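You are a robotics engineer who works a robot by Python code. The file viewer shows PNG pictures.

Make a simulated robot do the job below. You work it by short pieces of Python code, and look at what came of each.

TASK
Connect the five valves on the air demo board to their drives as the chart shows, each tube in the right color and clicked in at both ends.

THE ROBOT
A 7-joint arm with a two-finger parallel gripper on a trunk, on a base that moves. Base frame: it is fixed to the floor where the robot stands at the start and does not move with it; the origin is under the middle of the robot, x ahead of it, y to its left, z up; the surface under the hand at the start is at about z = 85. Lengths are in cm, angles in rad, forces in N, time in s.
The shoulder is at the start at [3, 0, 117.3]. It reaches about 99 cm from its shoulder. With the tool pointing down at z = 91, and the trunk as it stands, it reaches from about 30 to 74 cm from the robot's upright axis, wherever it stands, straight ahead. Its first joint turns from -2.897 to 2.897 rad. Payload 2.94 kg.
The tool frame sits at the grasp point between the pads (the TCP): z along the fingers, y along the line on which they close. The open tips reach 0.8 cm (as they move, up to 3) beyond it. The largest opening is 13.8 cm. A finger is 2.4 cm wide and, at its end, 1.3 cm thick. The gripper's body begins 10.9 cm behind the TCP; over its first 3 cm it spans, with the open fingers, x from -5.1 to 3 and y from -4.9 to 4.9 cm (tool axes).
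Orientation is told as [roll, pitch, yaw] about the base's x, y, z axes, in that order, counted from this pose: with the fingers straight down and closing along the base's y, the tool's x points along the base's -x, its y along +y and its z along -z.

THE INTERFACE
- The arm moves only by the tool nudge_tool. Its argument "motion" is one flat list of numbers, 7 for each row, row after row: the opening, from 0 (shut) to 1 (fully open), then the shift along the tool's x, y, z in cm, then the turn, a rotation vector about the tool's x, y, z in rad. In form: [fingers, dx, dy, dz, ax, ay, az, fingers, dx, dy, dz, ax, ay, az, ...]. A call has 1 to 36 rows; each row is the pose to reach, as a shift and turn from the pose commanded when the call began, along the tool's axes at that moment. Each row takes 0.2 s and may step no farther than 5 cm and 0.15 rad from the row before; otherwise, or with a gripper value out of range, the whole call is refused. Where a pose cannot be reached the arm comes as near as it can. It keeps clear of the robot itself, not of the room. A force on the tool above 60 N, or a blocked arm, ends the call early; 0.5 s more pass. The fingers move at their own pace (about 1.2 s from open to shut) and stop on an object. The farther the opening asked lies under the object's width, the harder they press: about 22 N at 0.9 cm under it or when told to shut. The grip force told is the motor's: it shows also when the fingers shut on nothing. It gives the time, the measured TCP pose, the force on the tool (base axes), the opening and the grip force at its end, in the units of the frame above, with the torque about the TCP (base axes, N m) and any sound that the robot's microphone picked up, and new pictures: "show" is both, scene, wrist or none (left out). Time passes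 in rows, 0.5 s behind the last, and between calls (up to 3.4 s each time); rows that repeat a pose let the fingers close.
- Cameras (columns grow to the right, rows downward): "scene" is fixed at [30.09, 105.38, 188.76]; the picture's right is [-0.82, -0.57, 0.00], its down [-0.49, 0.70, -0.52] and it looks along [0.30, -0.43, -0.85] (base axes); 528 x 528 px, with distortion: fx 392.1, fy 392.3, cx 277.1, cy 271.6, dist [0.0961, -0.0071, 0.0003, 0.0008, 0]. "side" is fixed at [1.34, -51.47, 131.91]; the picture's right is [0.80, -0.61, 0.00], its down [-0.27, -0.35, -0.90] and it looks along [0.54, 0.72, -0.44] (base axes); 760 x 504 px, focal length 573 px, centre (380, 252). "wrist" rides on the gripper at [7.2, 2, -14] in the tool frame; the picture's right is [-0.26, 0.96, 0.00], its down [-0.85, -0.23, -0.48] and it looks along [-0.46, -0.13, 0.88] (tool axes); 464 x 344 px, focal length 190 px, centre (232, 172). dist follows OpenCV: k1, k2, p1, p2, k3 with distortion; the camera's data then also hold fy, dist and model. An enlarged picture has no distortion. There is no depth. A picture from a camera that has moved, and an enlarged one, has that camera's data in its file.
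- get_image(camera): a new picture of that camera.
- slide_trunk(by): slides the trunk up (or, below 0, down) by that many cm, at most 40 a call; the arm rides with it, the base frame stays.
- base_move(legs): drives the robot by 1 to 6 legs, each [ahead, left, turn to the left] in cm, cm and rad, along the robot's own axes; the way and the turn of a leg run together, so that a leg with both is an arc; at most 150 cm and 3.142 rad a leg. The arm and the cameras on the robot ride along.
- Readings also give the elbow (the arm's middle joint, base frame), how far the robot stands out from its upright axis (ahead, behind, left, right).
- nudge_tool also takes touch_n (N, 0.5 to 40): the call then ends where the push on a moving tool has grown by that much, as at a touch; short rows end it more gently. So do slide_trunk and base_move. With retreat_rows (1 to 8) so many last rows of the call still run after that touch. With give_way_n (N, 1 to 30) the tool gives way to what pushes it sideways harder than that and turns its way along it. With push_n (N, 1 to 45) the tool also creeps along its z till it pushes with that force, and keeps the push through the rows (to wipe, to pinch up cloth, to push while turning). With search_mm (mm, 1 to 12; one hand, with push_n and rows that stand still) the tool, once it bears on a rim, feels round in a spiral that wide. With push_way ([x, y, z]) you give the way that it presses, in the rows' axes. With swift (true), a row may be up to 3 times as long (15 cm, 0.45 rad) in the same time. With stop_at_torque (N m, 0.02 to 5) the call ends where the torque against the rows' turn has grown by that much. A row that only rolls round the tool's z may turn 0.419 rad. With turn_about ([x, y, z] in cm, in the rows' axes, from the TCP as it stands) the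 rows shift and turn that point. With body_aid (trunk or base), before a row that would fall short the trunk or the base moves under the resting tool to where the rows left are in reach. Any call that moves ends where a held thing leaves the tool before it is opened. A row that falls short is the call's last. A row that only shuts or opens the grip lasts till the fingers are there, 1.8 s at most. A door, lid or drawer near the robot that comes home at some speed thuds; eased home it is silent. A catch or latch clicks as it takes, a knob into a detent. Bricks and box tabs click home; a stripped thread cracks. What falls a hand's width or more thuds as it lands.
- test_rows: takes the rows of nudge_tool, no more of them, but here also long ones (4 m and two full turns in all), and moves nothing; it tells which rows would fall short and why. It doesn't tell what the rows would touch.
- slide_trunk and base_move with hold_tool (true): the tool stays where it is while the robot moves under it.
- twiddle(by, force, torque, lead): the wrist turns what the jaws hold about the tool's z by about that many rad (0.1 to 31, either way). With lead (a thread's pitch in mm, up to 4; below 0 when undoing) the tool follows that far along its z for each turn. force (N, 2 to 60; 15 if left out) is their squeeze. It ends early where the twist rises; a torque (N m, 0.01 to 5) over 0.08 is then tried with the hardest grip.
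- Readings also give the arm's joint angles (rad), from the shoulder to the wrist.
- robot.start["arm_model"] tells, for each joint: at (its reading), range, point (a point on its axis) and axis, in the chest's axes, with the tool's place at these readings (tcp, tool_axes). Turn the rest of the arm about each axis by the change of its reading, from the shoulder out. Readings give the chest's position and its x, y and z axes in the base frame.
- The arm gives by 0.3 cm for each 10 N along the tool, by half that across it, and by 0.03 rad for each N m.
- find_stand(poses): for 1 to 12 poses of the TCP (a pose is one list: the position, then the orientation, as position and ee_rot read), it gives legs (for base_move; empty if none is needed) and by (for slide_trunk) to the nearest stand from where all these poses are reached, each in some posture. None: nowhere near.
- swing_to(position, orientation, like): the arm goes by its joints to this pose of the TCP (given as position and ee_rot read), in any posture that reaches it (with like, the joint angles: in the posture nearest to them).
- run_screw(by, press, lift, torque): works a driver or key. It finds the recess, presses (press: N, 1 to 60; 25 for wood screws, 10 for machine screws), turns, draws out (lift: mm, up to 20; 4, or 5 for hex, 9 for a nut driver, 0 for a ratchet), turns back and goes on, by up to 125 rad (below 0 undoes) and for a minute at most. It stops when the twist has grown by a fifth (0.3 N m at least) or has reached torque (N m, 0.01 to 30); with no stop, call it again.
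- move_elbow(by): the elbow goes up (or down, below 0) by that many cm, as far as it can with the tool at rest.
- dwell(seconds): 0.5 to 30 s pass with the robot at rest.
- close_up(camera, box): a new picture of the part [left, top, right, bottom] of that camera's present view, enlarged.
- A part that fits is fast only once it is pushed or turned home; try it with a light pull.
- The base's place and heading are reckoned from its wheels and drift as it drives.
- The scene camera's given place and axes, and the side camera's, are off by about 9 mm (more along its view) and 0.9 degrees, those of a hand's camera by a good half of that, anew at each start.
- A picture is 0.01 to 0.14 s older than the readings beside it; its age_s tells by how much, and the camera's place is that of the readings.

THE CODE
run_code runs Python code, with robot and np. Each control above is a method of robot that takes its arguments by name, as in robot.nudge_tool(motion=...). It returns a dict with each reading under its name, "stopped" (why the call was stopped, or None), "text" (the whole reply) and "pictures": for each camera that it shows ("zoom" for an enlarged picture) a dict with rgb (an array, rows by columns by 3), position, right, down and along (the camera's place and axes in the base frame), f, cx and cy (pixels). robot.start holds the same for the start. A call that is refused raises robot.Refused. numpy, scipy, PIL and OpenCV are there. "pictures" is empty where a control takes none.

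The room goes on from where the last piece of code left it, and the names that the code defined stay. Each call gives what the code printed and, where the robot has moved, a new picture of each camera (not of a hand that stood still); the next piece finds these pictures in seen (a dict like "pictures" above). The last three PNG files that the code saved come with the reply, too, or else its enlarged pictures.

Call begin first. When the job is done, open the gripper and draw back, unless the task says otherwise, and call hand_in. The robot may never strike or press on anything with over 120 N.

Request:
begin()

```text
The code runs in /workdir/runs/start0.
clock: 0.0
position: [39.43, -24.93, 117.14]
ee_rot: [0.001, 0.0, 0.001]
contact_force: [0.1, -0.1, 0.1]
wrist_torque: [-0.01, 0.01, -0.02]
opening: 13.77
finger_force: 0.2
joint angles: [0.316, 0.192, -0.328, 1.707, 0.065, 1.253, -0.658]
elbow: [12.12, -4.28, 151.71]
trunk travel left (down, up): [-39.3, 6.1]
robot x, y, heading: [-0.0, -0.41, 0.002]
stands out: [44.5, 28.3, 28.3, 34.3]
chest position: [0.03, 0.05, 117.22]
chest axes: [[1.0, 0.0, 0.0], [0.0, 1.0, 0.0], [0.0, 0.0, 1.0]]
at 0 s; pictures: scene, wrist, side
```

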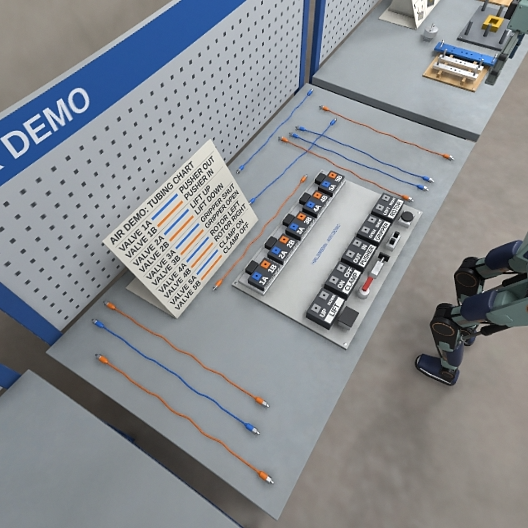

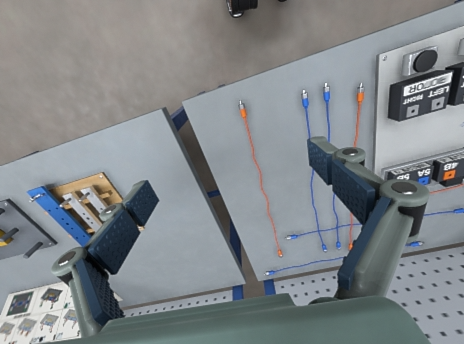

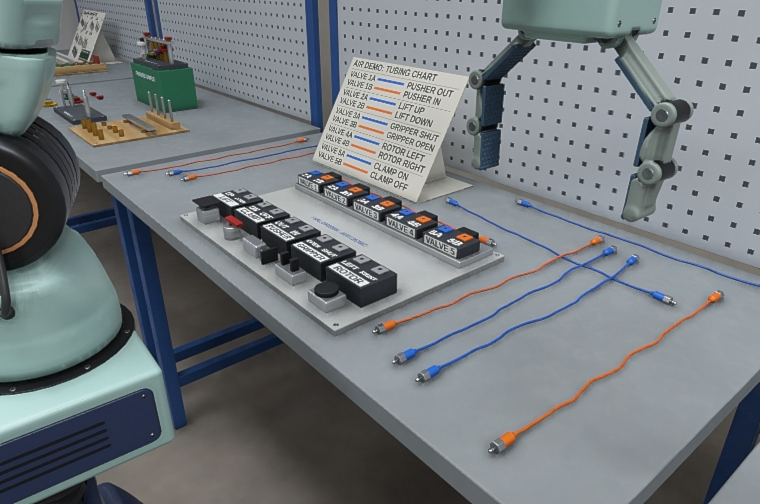

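```python
import json
from PIL import Image
print({k:v for k,v in robot.start.items() if k not in ('pictures','text')})
for k,v in robot.start['pictures'].items():
    print(k,{a:b for a,b in v.items() if a!='rgb'})
r=robot.close_up(camera='side',box=[300,50,480,210]); Image.fromarray(r['pictures']['zoom']['rgb']).save('a.png')
print(r['text'])
r=robot.close_up(camera='side',box=[170,150,520,350]); Image.fromarray(r['pictures']['zoom']['rgb']).save('b.png')
r=robot.close_up(camera='scene',box=[230,160,430,360]); Image.fromarray(r['pictures']['zoom']['rgb']).save('c.png')
```

```text
{'stopped': None, 'clock': 0.0, 'position': [39.43, -24.93, 117.14], 'ee_rot': [0.001, 0.0, 0.001], 'contact_force': [0.1, -0.1, 0.1], 'wrist_torque': [-0.01, 0.01, -0.02], 'opening': 13.77, 'finger_force': 0.2, 'joint angles': [0.316, 0.192, -0.328, 1.707, 0.065, 1.253, -0.658], 'elbow': [12.12, -4.28, 151.71], 'trunk travel left (down, up)': [-39.3, 6.1], 'robot x, y, heading': [-0.0, -0.41, 0.002], 'stands out': [44.5, 28.3, 28.3, 34.3], 'chest position': [0.03, 0.05, 117.22], 'chest axes': [[1.0, 0.0, 0.0], [0.0, 1.0, 0.0], [0.0, 0.0, 1.0]], 'arm_model': {'at': [0.31608, 0.19146, -0.32899, 1.70711, 0.06458, 1.2535, -0.65869], 'range': [[-2.86234, 2.86234], [-1.46608, 2.05949], [-2.56563, 2.56563], [0.03491, 2.56563], [-2.86234, 2.86234], [-2.00713, 2.00713], [-3.00197, 3.00197]], 'point': [[3.0, 0.0, -14.0], [3.0, 0.0, 0.0], [4.95, -0.64, 10.6], [12.19, -4.17, 34.73], [21.57, -11.17, 34.48], [39.44, -25.02, 27.05], [39.44, -25.02, 20.05]], 'axis': [[0.0, 0.0, -1.0], [0.3108, 0.9505, 0.0], [0.1808, -0.0591, 0.9817], [0.5956, 0.801, -0.0615], [0.7508, -0.5822, -0.3118], [0.6127, 0.7903, -0.0001], [0.0, -0.0002, -1.0]], 'slides': [False, False, False, False, False, False, False], 'tcp': [39.45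, -25.03, -0.15], 'tool_axes': [[-1.0, 0.0008, 0.0], [0.0008, 1.0, -0.0002], [0.0, -0.0002, -1.0]]}}
scene {'position': array([ 30.09, 105.38, 188.76]), 'right': array([-0.8192, -0.5735,  0.    ]), 'down': array([-0.4886,  0.6979, -0.5237]), 'along': array([ 0.3004, -0.429 , -0.8519]), 'f': 392.1, 'cx': 277.1, 'cy': 271.6, 'fy': 392.3, 'dist': array([ 0.0961, -0.0071,  0.0003,  0.0008,  0.    ]), 'model': 'radial', 'age_s': 0.099}
wrist {'position': array([ 32.24, -23.04, 131.18]), 'right': array([ 2.614e-01,  9.653e-01, -2.000e-04]), 'down': array([ 0.849 , -0.2299,  0.4757]), 'along': array([ 0.4591, -0.1245, -0.8795]), 'f': 190.1, 'cx': 232.0, 'cy': 172.0, 'age_s': 0.071}
side {'position': array([  1.34, -51.47, 131.91]), 'right': array([ 0.7959, -0.6055,  0.    ]), 'down': array([-0.2651, -0.3484, -0.8991]), 'along': array([ 0.5444,  0.7155, -0.4378]), 'f': 572.7, 'cx': 380.0, 'cy': 252.0, 'age_s': 0.096}
3.15 times; it has an f, cx and cy of its own
at 0 s; pictures: a.png, b.png, c.png
```

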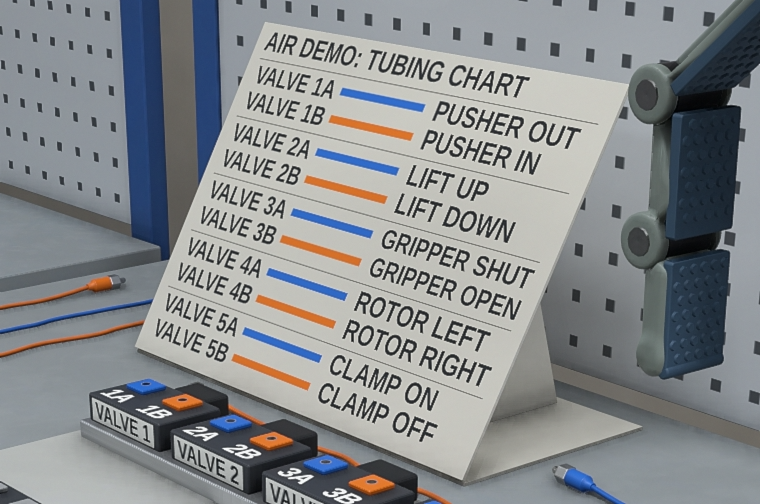

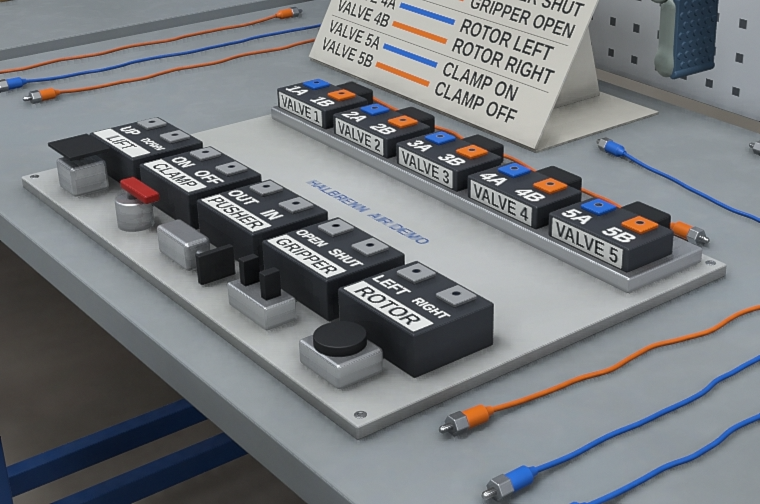

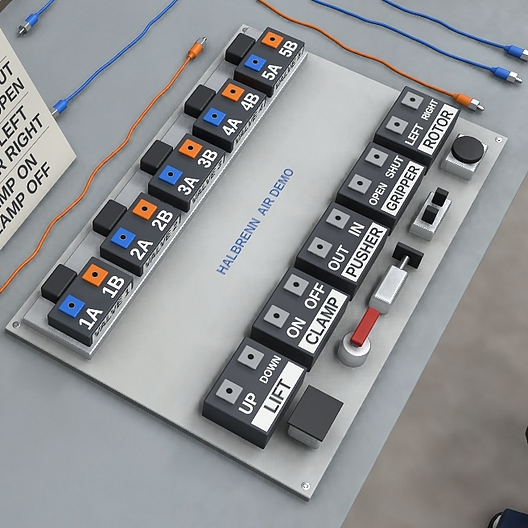

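```python
import time, cv2
from scipy.spatial.transform import Rotation as Rot
def ray(c,u,v):
    x=(u-c['cx'])/c['f']; y=(v-c['cy'])/c.get('fy',c['f'])
    if c.get('dist') is not None and np.any(c['dist']):
        p=cv2.undistortPoints(np.array([[[u,v]]],float),np.array([[c['f'],0,c['cx']],[0,c.get('fy',c['f']),c['cy']],[0,0,1]]),np.array(c['dist']))[0,0]; x,y=p
    d=x*np.array(c['right'])+y*np.array(c['down'])+np.array(c['along'])
    return np.array(c['position'],float),d/np.linalg.norm(d)
def hit(c,u,v,z):
    o,d=ray(c,u,v); return o+d*(z-o[2])/d[2]
def proj(c,P):
    P=np.array(P,float)-np.array(c['position']); z=P@np.array(c['along'])
    return np.stack([c['cx']+c['f']*(P@np.array(c['right']))/z, c['cy']+c.get('fy',c['f'])*(P@np.array(c['down']))/z],-1)
def tri(obs):
    A=np.zeros((3,3));b=np.zeros(3)
    for c,u,v in obs:
        o,d=ray(c,u,v);M=np.eye(3)-np.outer(d,d);A+=M;b+=M@o
    P=np.linalg.solve(A,b)
    return P,[round(float(np.linalg.norm(np.cross(P-ray(c,u,v)[0],ray(c,u,v)[1]))),3) for c,u,v in obs]
def zoom(cam,box,name):
    r=robot.close_up(camera=cam,box=[int(b) for b in box]); z=r['pictures']['zoom']; Image.fromarray(z['rgb']).save(name); return z
np.set_printoptions(precision=2,suppress=True,linewidth=160)
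S=robot.start['pictures']
for n,(u,v) in dict(o1a=(495,448),o1b=(721,292),b1a=(420,380),b1b=(637,257),b2a=(396,361),b2b=(614,247),o2a=(376,331),o2b=(602,238),b3a=(672,302),b3b=(447,200),b4=(519,201)).items(): print(n,hit(S['side'],u,v,85.5))
for n,(u,v) in dict(o3a=(272,482),o3b=(97,356),b5a=(258,433),b5b=(94,321),o4a=(268,406),o4b=(106,303),o5a=(214,290),o5b=(306,176),b4a=(238,172),b4b=(312,89),b3a=(335,120),b3b=(250,205),p1A=(257,276),p5B=(333,175),UP=(317,308),RIGHT=(386,198)).items(): print(n,hit(S['scene'],u,v,85.5 if n[0] in 'ob' else 89))
z1=zoom('side',[470,410,560,470],'a.png')
z2=zoom('side',[410,200,520,275],'b.png')
z3=zoom('scene',[200,70,480,300],'c.png')
```

```text
o1a [ 39.53 -21.92  85.5 ]
o1b [ 94.03 -20.82  85.5 ]
b1a [40.63 -8.21 85.5 ]
b1b [94.99 -5.57 85.5 ]
b2a [40.68 -3.28 85.5 ]
b2b [95.46 -0.61 85.5 ]
o2a [42.83  4.01 85.5 ]
o2b [97.26  3.14 85.5 ]
b3a [ 84.67 -17.64  85.5 ]
b3b [87.55 36.66 85.5 ]
b4 [100.09  26.31  85.5 ]
o3a [ 35.19 100.16  85.5 ]
o3b [ 90.81 102.75  85.5 ]
b5a [43.87 93.85 85.5 ]
b5b [99.4  96.32 85.5 ]
o4a [45.51 87.39 85.5 ]
o4b [101.02  90.57  85.5 ]
o5a [78.29 69.53 85.5 ]
o5b [81.19 14.23 85.5 ]
b4a [102.51  26.74  85.5 ]
b4b [106.24 -28.95  85.5 ]
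b3a [ 88.21 -17.69  85.5 ]
b3b [89.56 36.71 85.5 ]
p1A [69.27 59.82 89.  ]
p5B [71.98 11.58 89.  ]
UP [49.14 58.56 89.  ]
RIGHT [52.04 10.72 89.  ]
at 0 s; pictures: a.png, b.png, c.png
```

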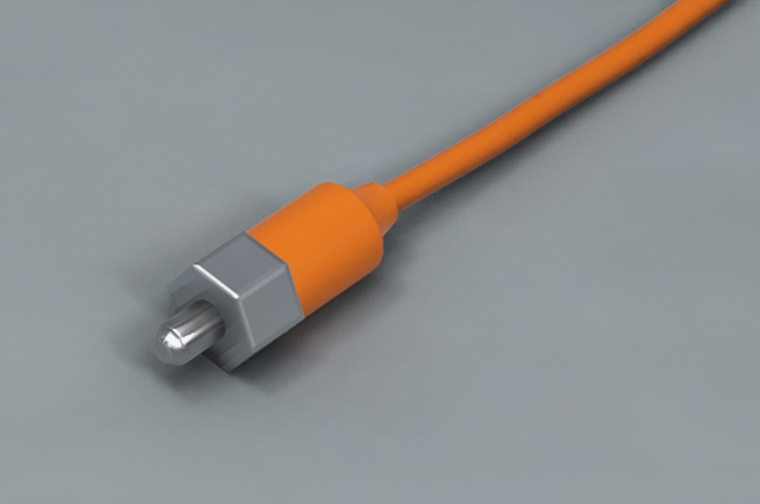

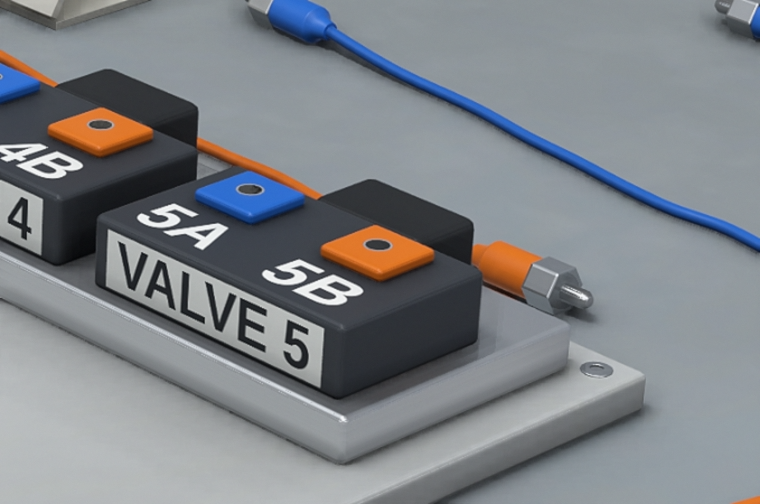

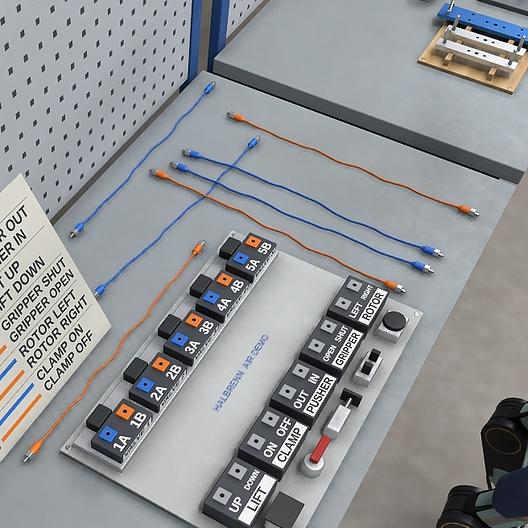

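```python
R0=np.diag([-1.,1,-1])
def Rof(e): return Rot.from_euler('xyz',e).as_matrix()@R0
def eof(R): return Rot.from_matrix(R@R0).as_euler('xyz')
class St: pass
st=St(); st.r=robot.start; st.g=1.0
def upd(r):
    if 'position' in r: st.r=r
    return r
def pose(): return np.array(st.r['position'],float),Rof(st.r['ee_rot'])
def brief(r=None):
    r=r or st.r
    print('t',r.get('clock'),'p',r['position'],'rot',r['ee_rot'],'F',r['contact_force'],'open',r['opening'],'grip',r['finger_force'],'stop',r['stopped'])
def extra(r=None):
    r=r or st.r
    skip=('clock','position','ee_rot','contact_force','wrist_torque','opening','finger_force','joint angles','elbow','trunk travel','robot x','stands out','chest')
    for l in r['text'].split('\n'):
        if not l.startswith(skip): print('   >',l)
def Rtilt(az,tilt,camlow=True):
    # fingers point toward azimuth az, leaning tilt from straight down; camlow: camera on the lower side
    h=np.array([np.cos(az),np.sin(az),0]); Z=np.array([0,0,1.])
    z=np.sin(tilt)*h-np.cos(tilt)*Z
    x=-(np.cos(tilt)*h+np.sin(tilt)*Z)
    if not camlow: x=-x
    return np.stack([x,np.cross(z,x),z],1)
def mkrows(way,g,step=3.0,astep=0.12,start=None):
    p0,Ra=start or pose(); rows=[]; pp,Rp=p0,Ra
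    for p,R in way:
        p=np.array(p,float); rv=Rot.from_matrix(Rp.T@R).as_rotvec()
        n=max(1,int(np.ceil(max(np.linalg.norm(p-pp)/step,np.linalg.norm(rv)/astep))))
        for i in range(1,n+1):
            rows.append((pp+(p-pp)*i/n,Rp@Rot.from_rotvec(rv*i/n).as_matrix()))
        pp,Rp=p,R
    return rows
def flat(rows,g,ref):
    p0,Ra=ref; m=[]
    for p,R in rows: m+= [float(g)]+list(map(float,Ra.T@(p-p0)))+list(map(float,Rot.from_matrix(Ra.T@R).as_rotvec()))
    return m
def path(way,g=None,step=3.0,astep=0.12,verbose=True,**kw):
    if g is not None: st.g=g
    rows=mkrows(way,st.g,step,astep)
    while rows:
        ref=pose(); n=0
        while n<min(len(rows),34) and np.linalg.norm(Rot.from_matrix(ref[1].T@rows[n][1]).as_rotvec())<1.6: n+=1
        r=upd(robot.nudge_tool(motion=flat(rows[:n],st.g,ref),**kw))
        last=rows[n-1]; rows=rows[n:]
        err=np.linalg.norm(pose()[0]-last[0]); ea=np.linalg.norm(Rot.from_matrix(pose()[1].T@last[1]).as_rotvec())
        if r['stopped'] or err>1.0 or ea>0.06:
            print('PATH ENDS: err',round(err,2),round(ea,3)); brief(); extra(); return False
    if verbose: brief()
    return True
def goto(p,R=None,g=None,**kw): return path([(p,pose()[1] if R is None else R)],g,**kw)
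def test(way):
    rows=mkrows(way,st.g,step=12,astep=0.4)
    return robot.test_rows(motion=flat(rows,st.g,pose()))['text']
def grip(g,n=1,**kw):
    st.g=g; return upd(robot.nudge_tool(motion=[float(g),0,0,0,0,0,0]*n,**kw))
D=np.deg2rad
for name,p,R in [('b4 down',(101,26,88),Rtilt(0,0)),('b4 tilt y',(101,24,88),Rtilt(D(90),D(45),False)),('b4 fwd',(99,26,88),Rtilt(0,D(50),False)),('o1 near',(43,-22,88),Rtilt(D(180),D(55),False)),('o1 far',(91,-21,88),Rtilt(0,D(55),False)),('valve',(68,38,93),Rtilt(0,D(35))),('drive',(48,38,93),Rtilt(0,D(35)))]:
    try:
        r=robot.find_stand(poses=[list(map(float,p))+list(map(float,eof(R)))]); print(name,r['text'])
    except Exception as e: print(name,e)
```

```text
b4 down legs: [[37.5, 22.5, 0.0], [0.0, 0.0, 0.262]]
by: -30.0
b4 tilt y legs: [[37.5, 7.5, 0.0], [0.0, 0.0, 0.262]]
by: -30.0
b4 fwd legs: [[22.5, 15.0, 0.0]]
by: -30.0
o1 near legs: [[15.0, 0.0, 0.0]]
by: 0.0
o1 far legs: [[15.0, 0.0, 0.0]]
by: 0.0
valve legs: [[7.5, 0.0, 0.0]]
by: 0.0
drive legs: []
by: 0.0
at 0 s; pictures: scene, wrist, side
```

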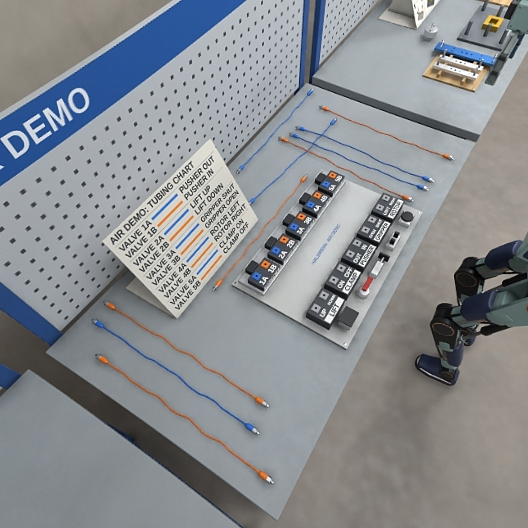

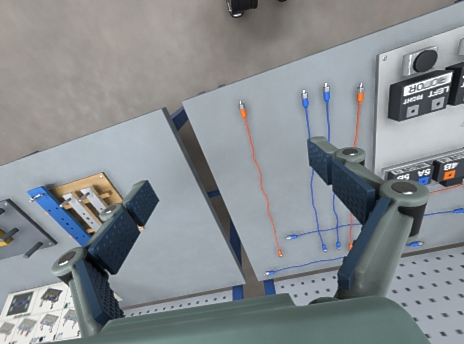

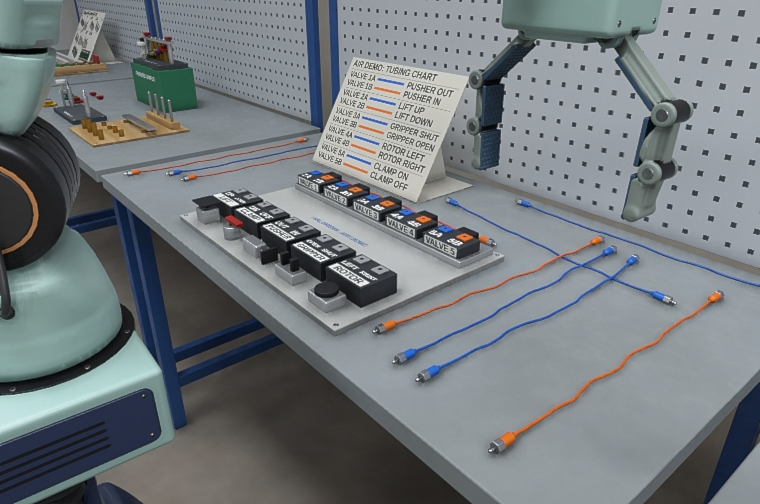

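```python
z=zoom('scene',[380,220,528,420],'a.png')
r=grip(0.12,2); brief(); extra()
ok=goto([42,-12,112],Rtilt(D(180),D(25),False))
r=robot.get_image(camera='wrist'); w=r['pictures']['wrist']; Image.fromarray(w['rgb']).resize((928,688),Image.LANCZOS).save('b.png')
print(r.keys())
for u,v in [(278,519),(478,140),(47,355)]: print(hit(S['scene'],u,v,85))
for u,v in [(103,172),(505,500)]: print(hit(S['side'],u,v,85))
```

```text
t 1.4 p [39.43, -24.97, 117.13] rot [-0.001, 0.0, -0.001] F [-0.2, 0.3, 0.4] open 1.67 grip 0.0 stop None
   > mean force: [-0.01, 0.02, 0.06]
   > joints allow a turn about the tool's z of: [4.538, -2.443]
t 2.8 p [41.99, -11.88, 111.95] rot [-0.005, 0.441, -0.002] F [0.3, -0.2, 0.9] open 1.67 grip 0.0 stop None
dict_keys(['stopped', 'text', 'taken', 'pictures'])
[ 30.19 104.94  85.  ]
[ 38.17 -37.63  85.  ]
[102.04 109.74  85.  ]
[ 30.86 107.35  85.  ]
[ 35.56 -26.94  85.  ]
at 3 s; pictures: scene, wrist, side, a.png, b.png
```

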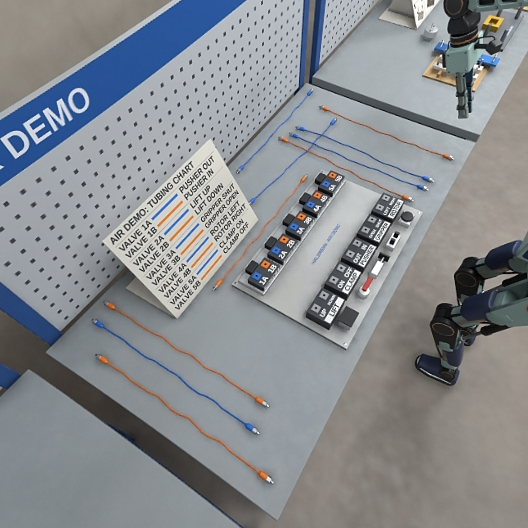

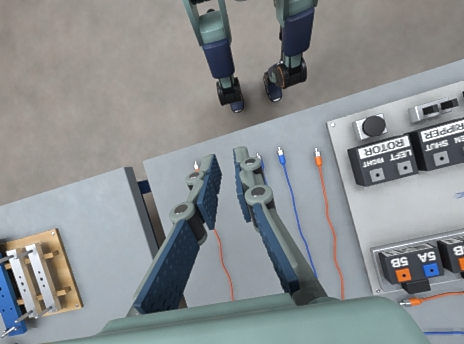

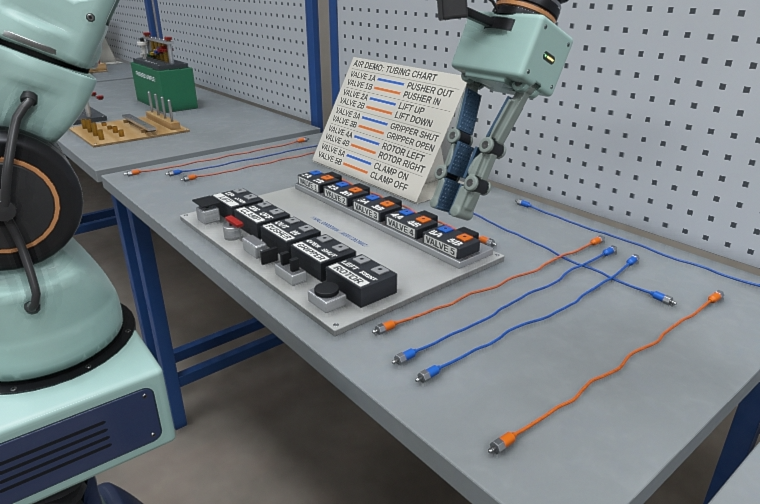

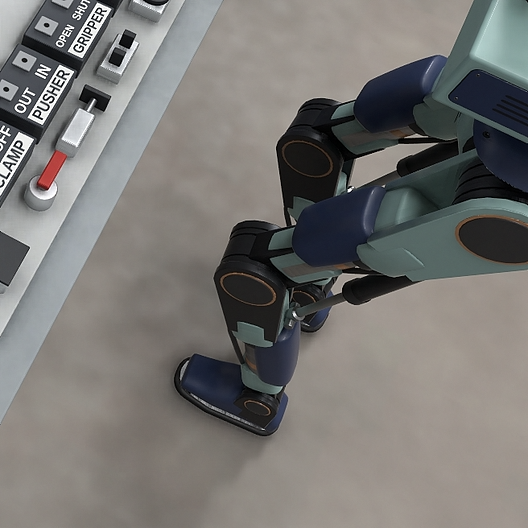

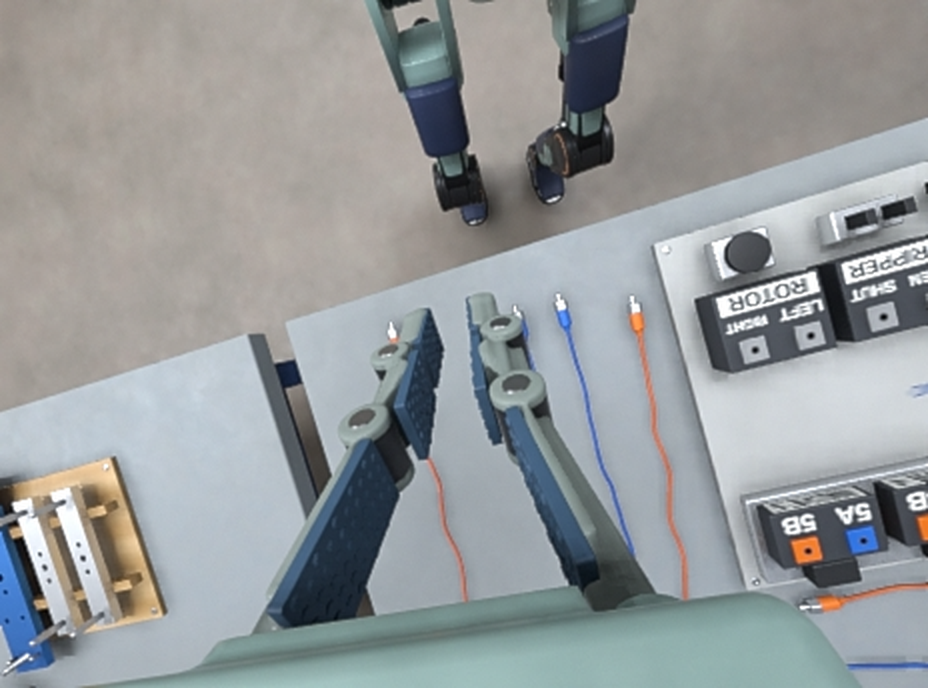

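```python
goto([42,-8,114],Rtilt(0,0),g=1.0)
r=upd(robot.base_move(legs=[[4,32,0]])); print(r['text'])
goto([58,34,108],Rtilt(0,D(-10)))
print(st.r['text'])
```

```text
t 4.1 p [42.11, -8.14, 114.09] rot [0.005, -0.007, 0.004] F [0.0, -0.4, 0.0] open 13.78 grip 0.2 stop None
clock: 7.6
position: [45.8, 23.43, 114.13]
ee_rot: [0.007, -0.006, -0.004]
contact_force: [1.0, 0.7, 0.1]
wrist_torque: [0.0, -0.01, 0.0]
opening: 13.78
finger_force: 0.1
joint angles: [0.028, 0.089, -0.194, 1.918, 0.028, 1.133, -0.236]
elbow: [13.48, 31.11, 152.73]
trunk travel left (down, up): [-39.3, 6.1]
robot x, y, heading: [3.93, 31.98, -0.008]
stands out: [47.0, 28.3, 28.3, 28.3]
chest position: [3.8, 31.74, 117.27]
chest axes: [[1.0, -0.0053, -0.0001], [0.0053, 1.0, -0.0001], [0.0001, 0.0001, 1.0]]
t 9.3 p [58.03, 33.98, 107.97] rot [-0.001, 0.178, -0.001] F [-0.1, 0.0, -0.7] open 13.78 grip 0.0 stop None
clock: 9.3
position: [58.03, 33.98, 107.97]
ee_rot: [-0.001, 0.178, -0.001]
contact_force: [-0.1, 0.0, -0.7]
wrist_torque: [0.06, -0.01, 0.01]
opening: 13.78
finger_force: 0.0
joint angles: [-0.113, 0.585, -0.099, 1.396, 0.058, 1.344, 0.0]
elbow: [29.45, 34.04, 145.53]
joints allow a turn about the tool's z of: [3.665, -3.665]
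trunk travel left (down, up): [-39.3, 6.1]
robot x, y, heading: [3.93, 32.01, -0.008]
stands out: [63.2, 28.3, 28.3, 28.3]
chest position: [3.77, 31.74, 117.27]
chest axes: [[1.0, -0.0054, 0.0003], [0.0054, 1.0, 0.0002], [-0.0003, -0.0002, 1.0]]
at 9 s; pictures: scene, wrist, side
```

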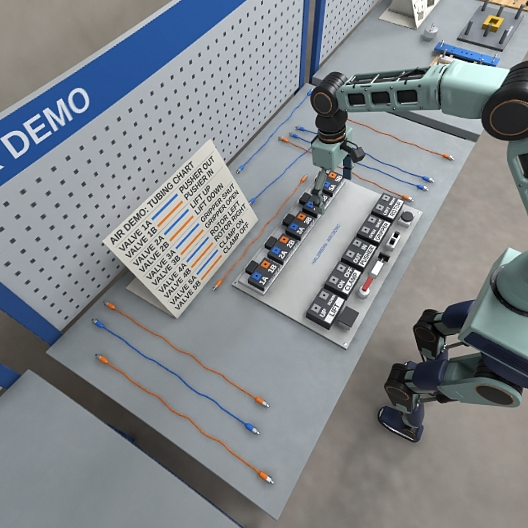

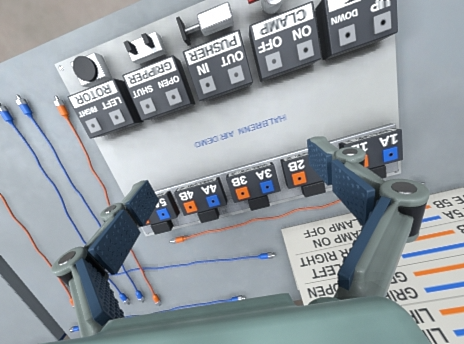

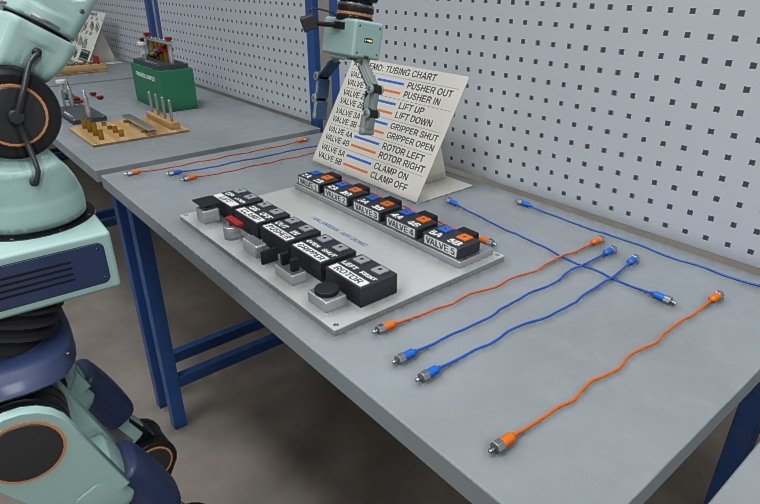

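```python
def snap(k=3,box=None):
    box=box or [0,0,464,344]
    W=int((box[2]-box[0])*k);H=int((box[3]-box[1])*k)
    out=np.zeros((H,W,3),np.uint8); f=190.1*k; cx=(232-box[0])*k; cy=(172-box[1])*k
    tw=464/k;th=344/k
    nx=int(np.ceil((box[2]-box[0])/(tw-3)-0.08));ny=int(np.ceil((box[3]-box[1])/(th-3)-0.08))
    nx=max(nx,1);ny=max(ny,1)
    for j in range(ny):
        for i in range(nx):
            l=box[0]+(box[2]-box[0]-tw)*(i/(nx-1) if nx>1 else .5); t=box[1]+(box[3]-box[1]-th)*(j/(ny-1) if ny>1 else .5)
            l=min(max(l,0),464-tw);t=min(max(t,0),344-th)
            z=robot.close_up(camera='wrist',box=[int(l),int(t),int(np.ceil(l+tw)),int(np.ceil(t+th))])['pictures']['zoom']
            s=f/z['f']
            # continuous coords: pixel i has centre i+0.5
            M=np.array([[s,0,cx-s*z['cx']+0.5*s-0.5],[0,s,cy-s*z['cy']+0.5*s-0.5]])
            im=cv2.warpAffine(z['rgb'],M,(W,H),flags=cv2.INTER_LINEAR,borderMode=cv2.BORDER_REPLICATE); m=cv2.warpAffine(np.ones(z['rgb'].shape[:2],np.uint8),M,(W,H),flags=cv2.INTER_NEAREST)>0
            out[m]=im[m]
    c=dict(z); c.update(rgb=out,f=f,cx=cx-0.5,cy=cy-0.5); c.pop('fy',None)
    p,R=pose(); c['tp']=p;c['tR']=R; c['nom']={a:np.array(z[a]) for a in('position','right','down','along')}
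    return c
t=time.time(); c=snap(3); print(time.time()-t)
Image.fromarray(c['rgb']).save('a.png')
z=robot.close_up(camera='wrist',box=[100,100,255,215]); print(z['text'],{a:b for a,b in z['pictures']['zoom'].items() if a!='rgb'},z['pictures']['zoom']['rgb'].shape)
p,R=pose(); print(R.T@(c['position']-p)); 
with np.printoptions(precision=4): print(R.T@c['right'],R.T@c['down'],R.T@c['along'])
```

```text
4.143450736999512
2.99 times; it has an f, cx and cy of its own {'position': array([ 53.49,  35.95, 122.93]), 'right': array([ 0.26,  0.97, -0.05]), 'down': array([ 0.92, -0.23,  0.32]), 'along': array([ 0.3 , -0.13, -0.95]), 'f': 568.7, 'cx': 395.0, 'cy': 215.4, 'age_s': 0.092} (344, 464, 3)
[  7.12   1.95 -13.92]
[-0.2598  0.9657  0.0021] [-0.8497 -0.2276 -0.4756] [-0.4589 -0.1252  0.8797]
at 9 s; pictures: a.png
```

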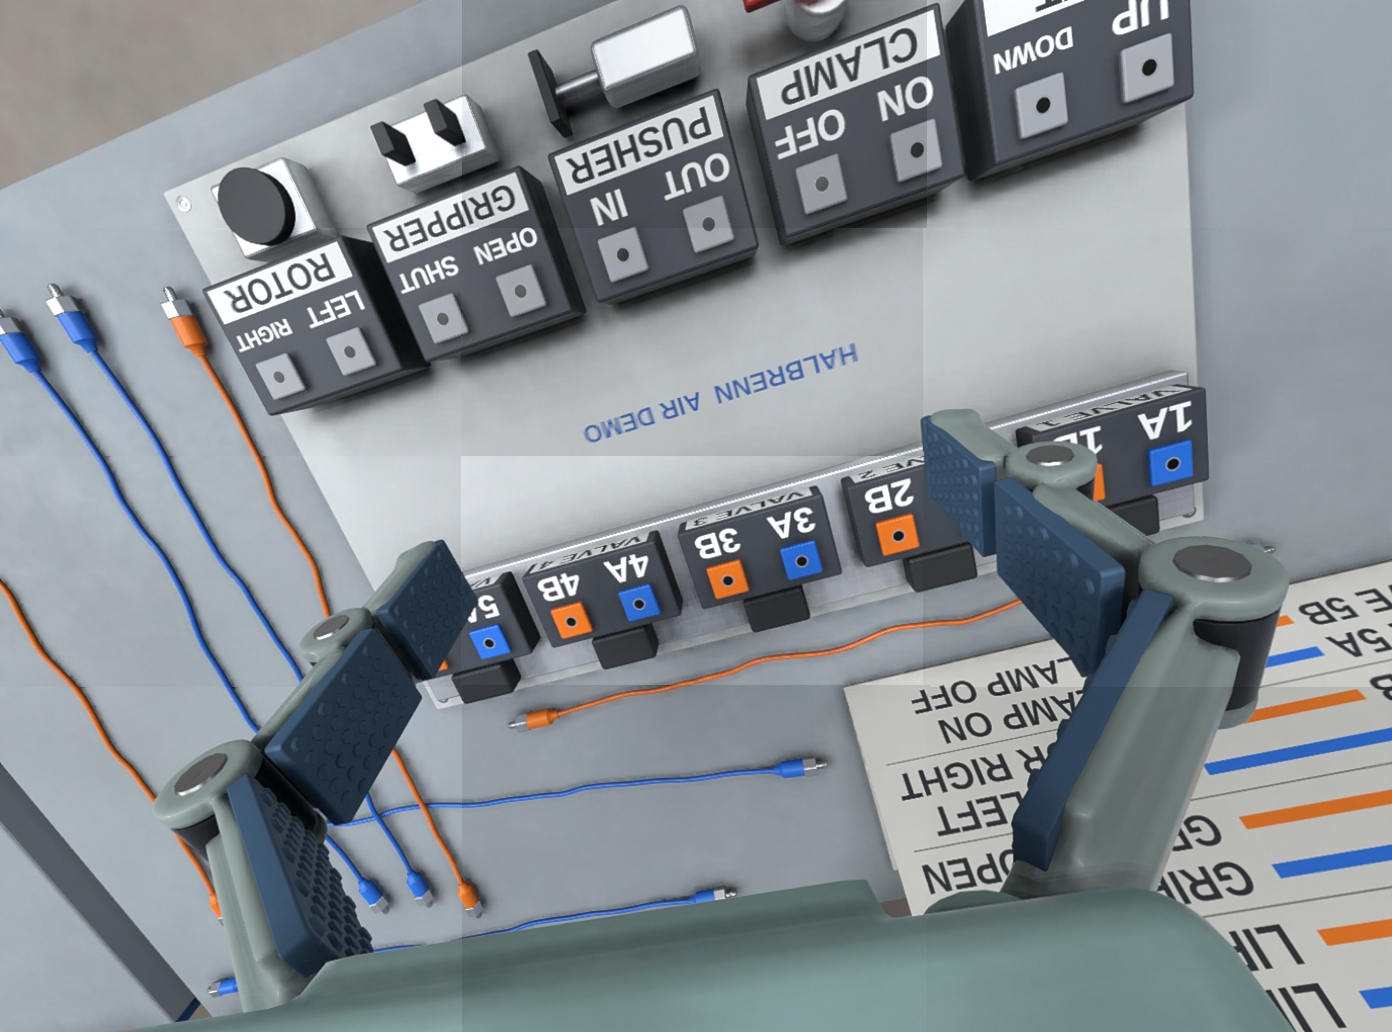

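```python
views=[c]
def Ry_(yaw,pitch,roll=0): return Rot.from_euler('z',D(yaw)).as_matrix()@Rof([D(roll),D(pitch),0])
vs=[([56,22,103],Ry_(0,20)),([56,48,103],Ry_(15,20)),([60,40,103],Ry_(70,15)),([60,25,103],Ry_(-60,15)),([58,30,102],Ry_(0,-30)),([47,36,102],Ry_(0,-25))]
for p,R in vs:
    if not goto(p,R): break
    upd(robot.dwell(seconds=0.5))
    views.append(snap(3))
Image.fromarray(np.vstack([np.hstack([cv2.resize(v['rgb'],(696,516),interpolation=cv2.INTER_AREA) for v in views[i:i+2]]) for i in (1,3,5)])).save('a.png')
```

```text
t 10.8 p [56.13, 22.14, 102.82] rot [0.005, 0.347, 0.003] F [-0.2, -0.7, 0.3] open 13.78 grip 0.0 stop None
t 13.5 p [56.03, 48.01, 103.12] rot [-0.002, 0.357, 0.263] F [-0.7, -0.6, -1.2] open 13.78 grip 0.1 stop None
t 16.3 p [59.8, 39.96, 103.04] rot [-0.009, 0.261, 1.221] F [-0.6, 0.6, 0.5] open 13.78 grip 0.1 stop None
t 21.6 p [59.97, 24.91, 102.92] rot [0.0, 0.26, -1.046] F [0.7, -0.1, 0.0] open 13.78 grip 0.1 stop None
t 24.6 p [57.98, 29.97, 102.08] rot [0.001, -0.531, 0.004] F [0.0, -0.4, 0.6] open 13.78 grip 0.1 stop None
t 26.5 p [46.76, 35.88, 102.0] rot [0.002, -0.435, 0.002] F [-0.3, 0.8, 0.1] open 13.78 grip 0.0 stop None
at 27 s; pictures: scene, wrist, side, a.png
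```

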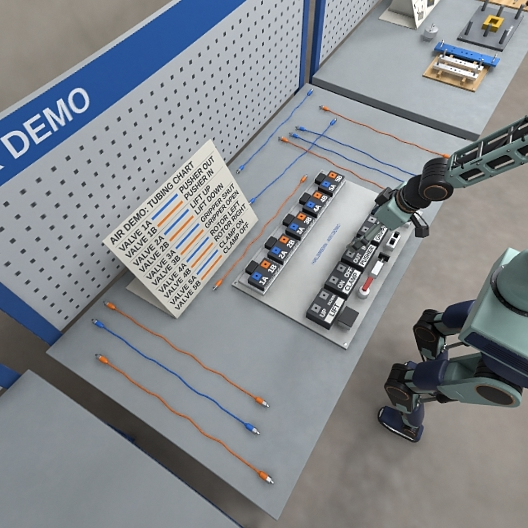

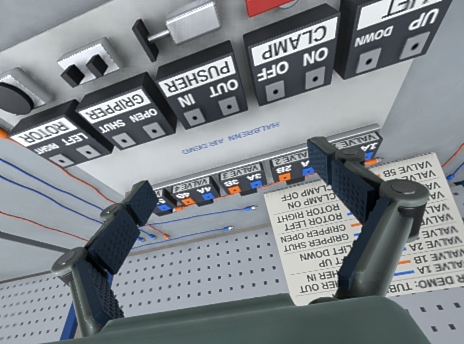

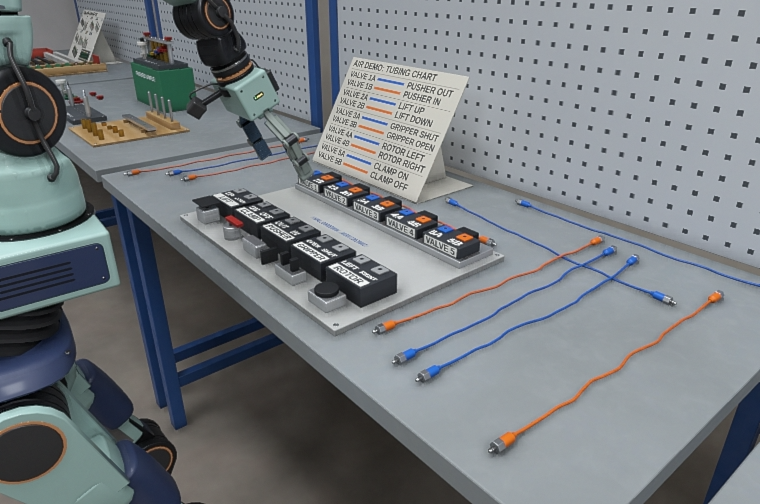

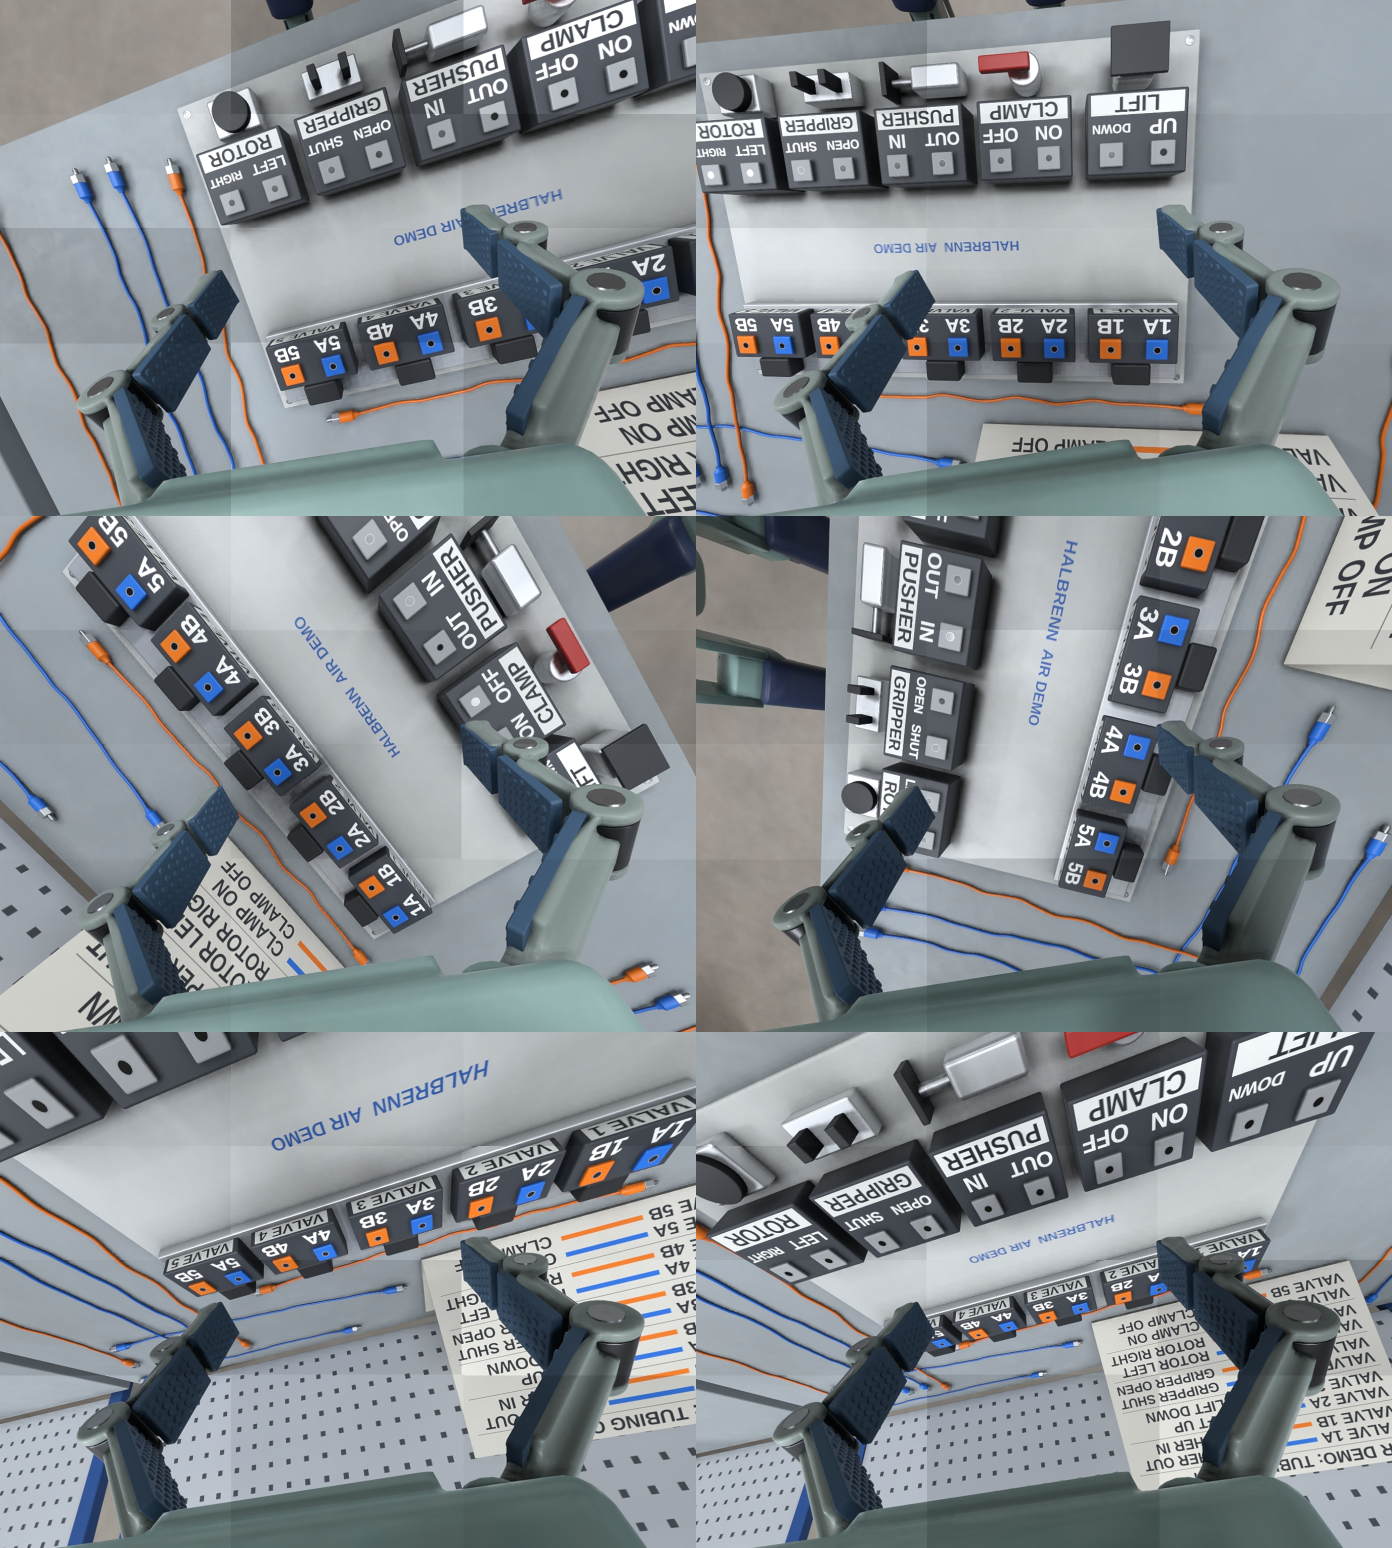

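```python
from scipy.optimize import least_squares
VN=['1A','1B','2A','2B','3A','3B','4A','4B','5A','5B']; DN=['UP','DOWN','ON','OFF','OUT','IN','OPEN','SHUT','LEFT','RIGHT']; NAMES=VN+DN
clk=[
 (0,1,0,0,{'RIGHT':(279,377),'LEFT':(349,352),'SHUT':(442,319),'OPEN':(520,291),'IN':(623,255),'OUT':(708,224),'OFF':(822,184),'ON':(917,150),'DOWN':(1043,104),'UP':(1149,67),'5A':(489,643),'4B':(571,622),'4A':(639,604),'3B':(728,580),'3A':(802,561),'2B':(898,536),'1A':(1173,464)}),
 (1,2,0,0,{'RIGHT':(232,202),'LEFT':(274,188),'SHUT':(331,169),'OPEN':(379,154),'IN':(442,133),'OUT':(494,116),'OFF':(564,93),'ON':(623,74),'5B':(292,376),'5A':(333,366),'4B':(386,353),'4A':(430,343),'3B':(489,329),'2A':(656,290)}),
 (2,2,696,0,{'RIGHT':(711,175),'LEFT':(750,173),'SHUT':(801,170),'OPEN':(843,168),'IN':(897,165),'OUT':(942,163),'OFF':(1001,160),'ON':(1049,158),'DOWN':(1112,155),'UP':(1163,152),'5B':(746,345),'5A':(784,345),'3A':(958,347),'2B':(1010,348),'2A':(1054,349),'1B':(1110,350),'1A':(1157,350)}),
 (3,2,0,516,{'5B':(92,545),'5A':(129,592),'4B':(174,646),'4A':(208,687),'3B':(247,736),'3A':(277,772),'2B':(313,816),'2A':(339,848),'1B':(371,887),'1A':(395,917),'OPEN':(369,539),'IN':(409,600),'OUT':(440,647)}),
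 (4,2,696,516,{'2B':(1198,553),'3A':(1174,630),'3B':(1157,685),'4A':(1137,747),'4B':(1123,792),'5A':(1107,843),'5B':(1095,880),'OUT':(957,579),'IN':(950,636),'OPEN':(942,701),'SHUT':(936,747)}),
 (5,2,0,1032,{'5B':(203,1289),'5A':(238,1278),'4B':(285,1264),'4A':(325,1253),'3B':(377,1238),'3A':(422,1225),'2B':(481,1208),'2A':(531,1194),'1B':(597,1175),'1A':(654,1158)}),
 (6,2,696,1032,{'RIGHT':(789,1273),'LEFT':(828,1260),'SHUT':(882,1243),'OPEN':(927,1228),'IN':(988,1208),'OUT':(1039,1192),'OFF':(1109,1169),'ON':(1168,1150),'DOWN':(1249,1124),'UP':(1318,1102)})]
obs=[(i,n,((u-ou)*s+(s-1)/2,(v-ov)*s+(s-1)/2)) for i,s,ou,ov,d in clk for n,(u,v) in d.items()]
CAL=np.zeros(7)
def corr(c,cal=None,dv=None):
    cal=CAL if cal is None else cal
    nom=c.get('nom') or {a:np.array(c[a]) for a in('position','right','down','along')}
    Rc=np.stack([nom['right'],nom['down'],nom['along']],1); U,_,Vt=np.linalg.svd(Rc); Rc=U@Vt
    pos=nom['position']+Rc@cal[:3]; Rn=Rc@Rot.from_rotvec(cal[3:6]).as_matrix()
    if dv is not None: pos=pos+dv[:3]; Rn=Rot.from_rotvec(dv[3:]).as_matrix()@Rn
    o=dict(c); o.setdefault('f0',c['f']); o.update(nom=nom,position=pos,right=Rn[:,0],down=Rn[:,1],along=Rn[:,2],f=o['f0']*(1+cal[6])); return o
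def BA(obs,sp=0.7):
    nv=len(views)
    P0=np.array([tri([(views[i],*uv) for i,m,uv in obs if m==n])[0] for n in NAMES])
    def res(x):
        cal=x[:7];P=x[7:67].reshape(20,3);dv=x[67:].reshape(nv,6)
        cs=[corr(views[i],cal,dv[i]) for i in range(nv)]
        r=[(proj(cs[i],P[NAMES.index(n)])-uv)/sp for i,n,uv in obs]
        return np.concatenate([np.ravel(r),dv[:,:3].ravel()/0.04,dv[:,3:].ravel()/0.0015,cal[:3]/0.6,cal[3:6]/0.012,[cal[6]/0.003]])
    s=least_squares(res,np.concatenate([np.zeros(7),P0.ravel(),np.zeros(6*nv)]),loss='soft_l1')
    r=res(s.x)[:2*len(obs)]*sp
    cov=np.linalg.inv(s.jac.T@s.jac)
    with np.printoptions(precision=4): print('rms',r.std(),'cal',s.x[:7],'\nsd',np.sqrt(np.diag(cov))[:10]); print(s.x[67:].reshape(nv,6))
    return s.x[:7],dict(zip(NAMES,s.x[7:67].reshape(20,3))),s.x[67:].reshape(nv,6)
CAL,PORT,DV=BA(obs)
for n in NAMES: print(n,PORT[n])
```

```text
rms 0.4869405184699917 cal [ 0.3589 -0.5914 -0.0541 -0.0059  0.0001  0.0048  0.0002] 
sd [0.0621 0.0667 0.1327 0.0021 0.0016 0.0021 0.0028 0.088  0.113  0.1168]
[[ 0.0321  0.0953 -0.0532  0.0015  0.0006 -0.0015]
 [ 0.0303 -0.0972  0.0138  0.0002 -0.0014  0.0001]
 [-0.0268 -0.0008  0.0303 -0.0006  0.0004  0.0011]
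 [-0.0171  0.0029 -0.0043  0.0008  0.0006 -0.0002]
 [-0.0213  0.0014  0.0329  0.      0.0004 -0.0001]
 [-0.0105  0.0078  0.0082 -0.0003 -0.     -0.0004]
 [ 0.0199 -0.0114 -0.0672 -0.0008  0.0001 -0.0001]]
1A [67.02 58.95 90.27]
1B [67.2  54.16 90.32]
2A [67.42 48.3  90.29]
2B [67.56 43.6  90.28]
3A [67.84 37.73 90.19]
3B [68.05 33.02 90.18]
4A [68.28 27.1  90.13]
4B [68.49 22.36 90.07]
5A [68.77 16.43 90.02]
5B [68.85 11.84 90.23]
UP [47.49 58.13 90.34]
DOWN [47.68 53.49 90.28]
ON [47.93 47.57 90.24]
OFF [48.09 42.88 90.22]
OUT [48.31 36.95 90.29]
IN [48.5  32.27 90.29]
OPEN [48.74 26.36 90.22]
SHUT [48.92 21.68 90.26]
LEFT [49.14 15.73 90.21]
RIGHT [49.34 11.15 90.26]
at 27 s; pictures: none, as the robot has not moved
```

```python
def ortho(c,ctr,z,half,ppc=20,yaw=0.0):
    # top view: picture up = +x (turned by yaw), picture right = -y
    hx,hy=(half,half) if np.isscalar(half) else half
    ex=np.array([np.cos(yaw),np.sin(yaw),0]);ey=np.array([-np.sin(yaw),np.cos(yaw),0])
    a=(np.arange(int(2*hx*ppc)+1)/ppc-hx); b=(np.arange(int(2*hy*ppc)+1)/ppc-hy)
    P=np.array([ctr[0],ctr[1],z])-a[:,None,None]*ex-b[None,:,None]*ey
    Q=P-np.array(c['position']); zz=Q@np.array(c['along']); x=(Q@np.array(c['right']))/zz; y=(Q@np.array(c['down']))/zz
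    if c.get('dist') is not None and np.any(c['dist']):
        k1,k2,p1,p2,k3=c['dist']; r2=x*x+y*y; f=1+k1*r2+k2*r2*r2; x,y=x*f+2*p1*x*y+p2*(r2+2*x*x),y*f+p1*(r2+2*y*y)+2*p2*x*y
    u=c['cx']+c['f']*x; v=c['cy']+c.get('fy',c['f'])*y; u[zz<=0]=-99
    return cv2.remap(c['rgb'],u.astype(np.float32),v.astype(np.float32),cv2.INTER_CUBIC)
BY=0.04
def plate_match(c,P,yaw,rng=0.6,side=2.0,ppc=20):
    h=side/2+0.35
    im=ortho(c,P,P[2],h+rng,ppc,yaw).astype(np.float32).max(2)
    a=np.abs(np.arange(int(2*h*ppc)+1)/ppc-h); d=np.maximum(a[:,None],a[None,:])
    T=np.clip((side/2-d)*ppc/2+0.5,0,1).astype(np.float32); M=(np.hypot(a[:,None],a[None,:])>0.45).astype(np.float32)
    if im.std()<3: return None,0
    s=np.nan_to_num(cv2.matchTemplate(im,T,cv2.TM_CCOEFF_NORMED,mask=M),posinf=0,neginf=0)
    j,i=np.unravel_index(s.argmax(),s.shape)
    if min(i,j)==0 or j>=s.shape[0]-1 or i>=s.shape[1]-1: return None,0
    sub=lambda a,b,c:0.5*(a-c)/(a-2*b+c)
    jj=j+sub(*s[j-1:j+2,i]);ii=i+sub(*s[j,i-1:i+2]); c0=(s.shape[0]-1)/2
    ex=np.array([np.cos(yaw),np.sin(yaw),0]);ey=np.array([-np.sin(yaw),np.cos(yaw),0])
    return P-(jj-c0)/ppc*ex-(ii-c0)/ppc*ey, float(s[j,i])
cv=corr(views[1],CAL,DV[1])
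Image.fromarray(np.hstack([ortho(cv,PORT[n],90.25,2,60,BY) for n in ('OUT','SHUT','4A','3B')])).save('a.png')
for side in (1.8,1.9,2.0,2.1,2.2,2.3,2.4): print(side,[round(plate_match(cv,PORT[n],BY,side=side)[1],3) for n in ('OUT','SHUT','4A','3B')])
Image.fromarray(ortho(corr(views[0]),(68,20),85.7,(40,45),12)).save('b.png')
```

```text
1.8 [0.715, 0.727, 0.69, 0.651]
1.9 [0.784, 0.825, 0.774, 0.758]
2.0 [0.879, 0.934, 0.876, 0.878]
2.1 [0.93, 0.982, 0.947, 0.959]
2.2 [0.902, 0.945, 0.964, 0.982]
2.3 [0.832, 0.859, 0.926, 0.944]
2.4 [0.767, 0.783, 0.847, 0.862]
at 27 s; pictures: a.png, b.png
```

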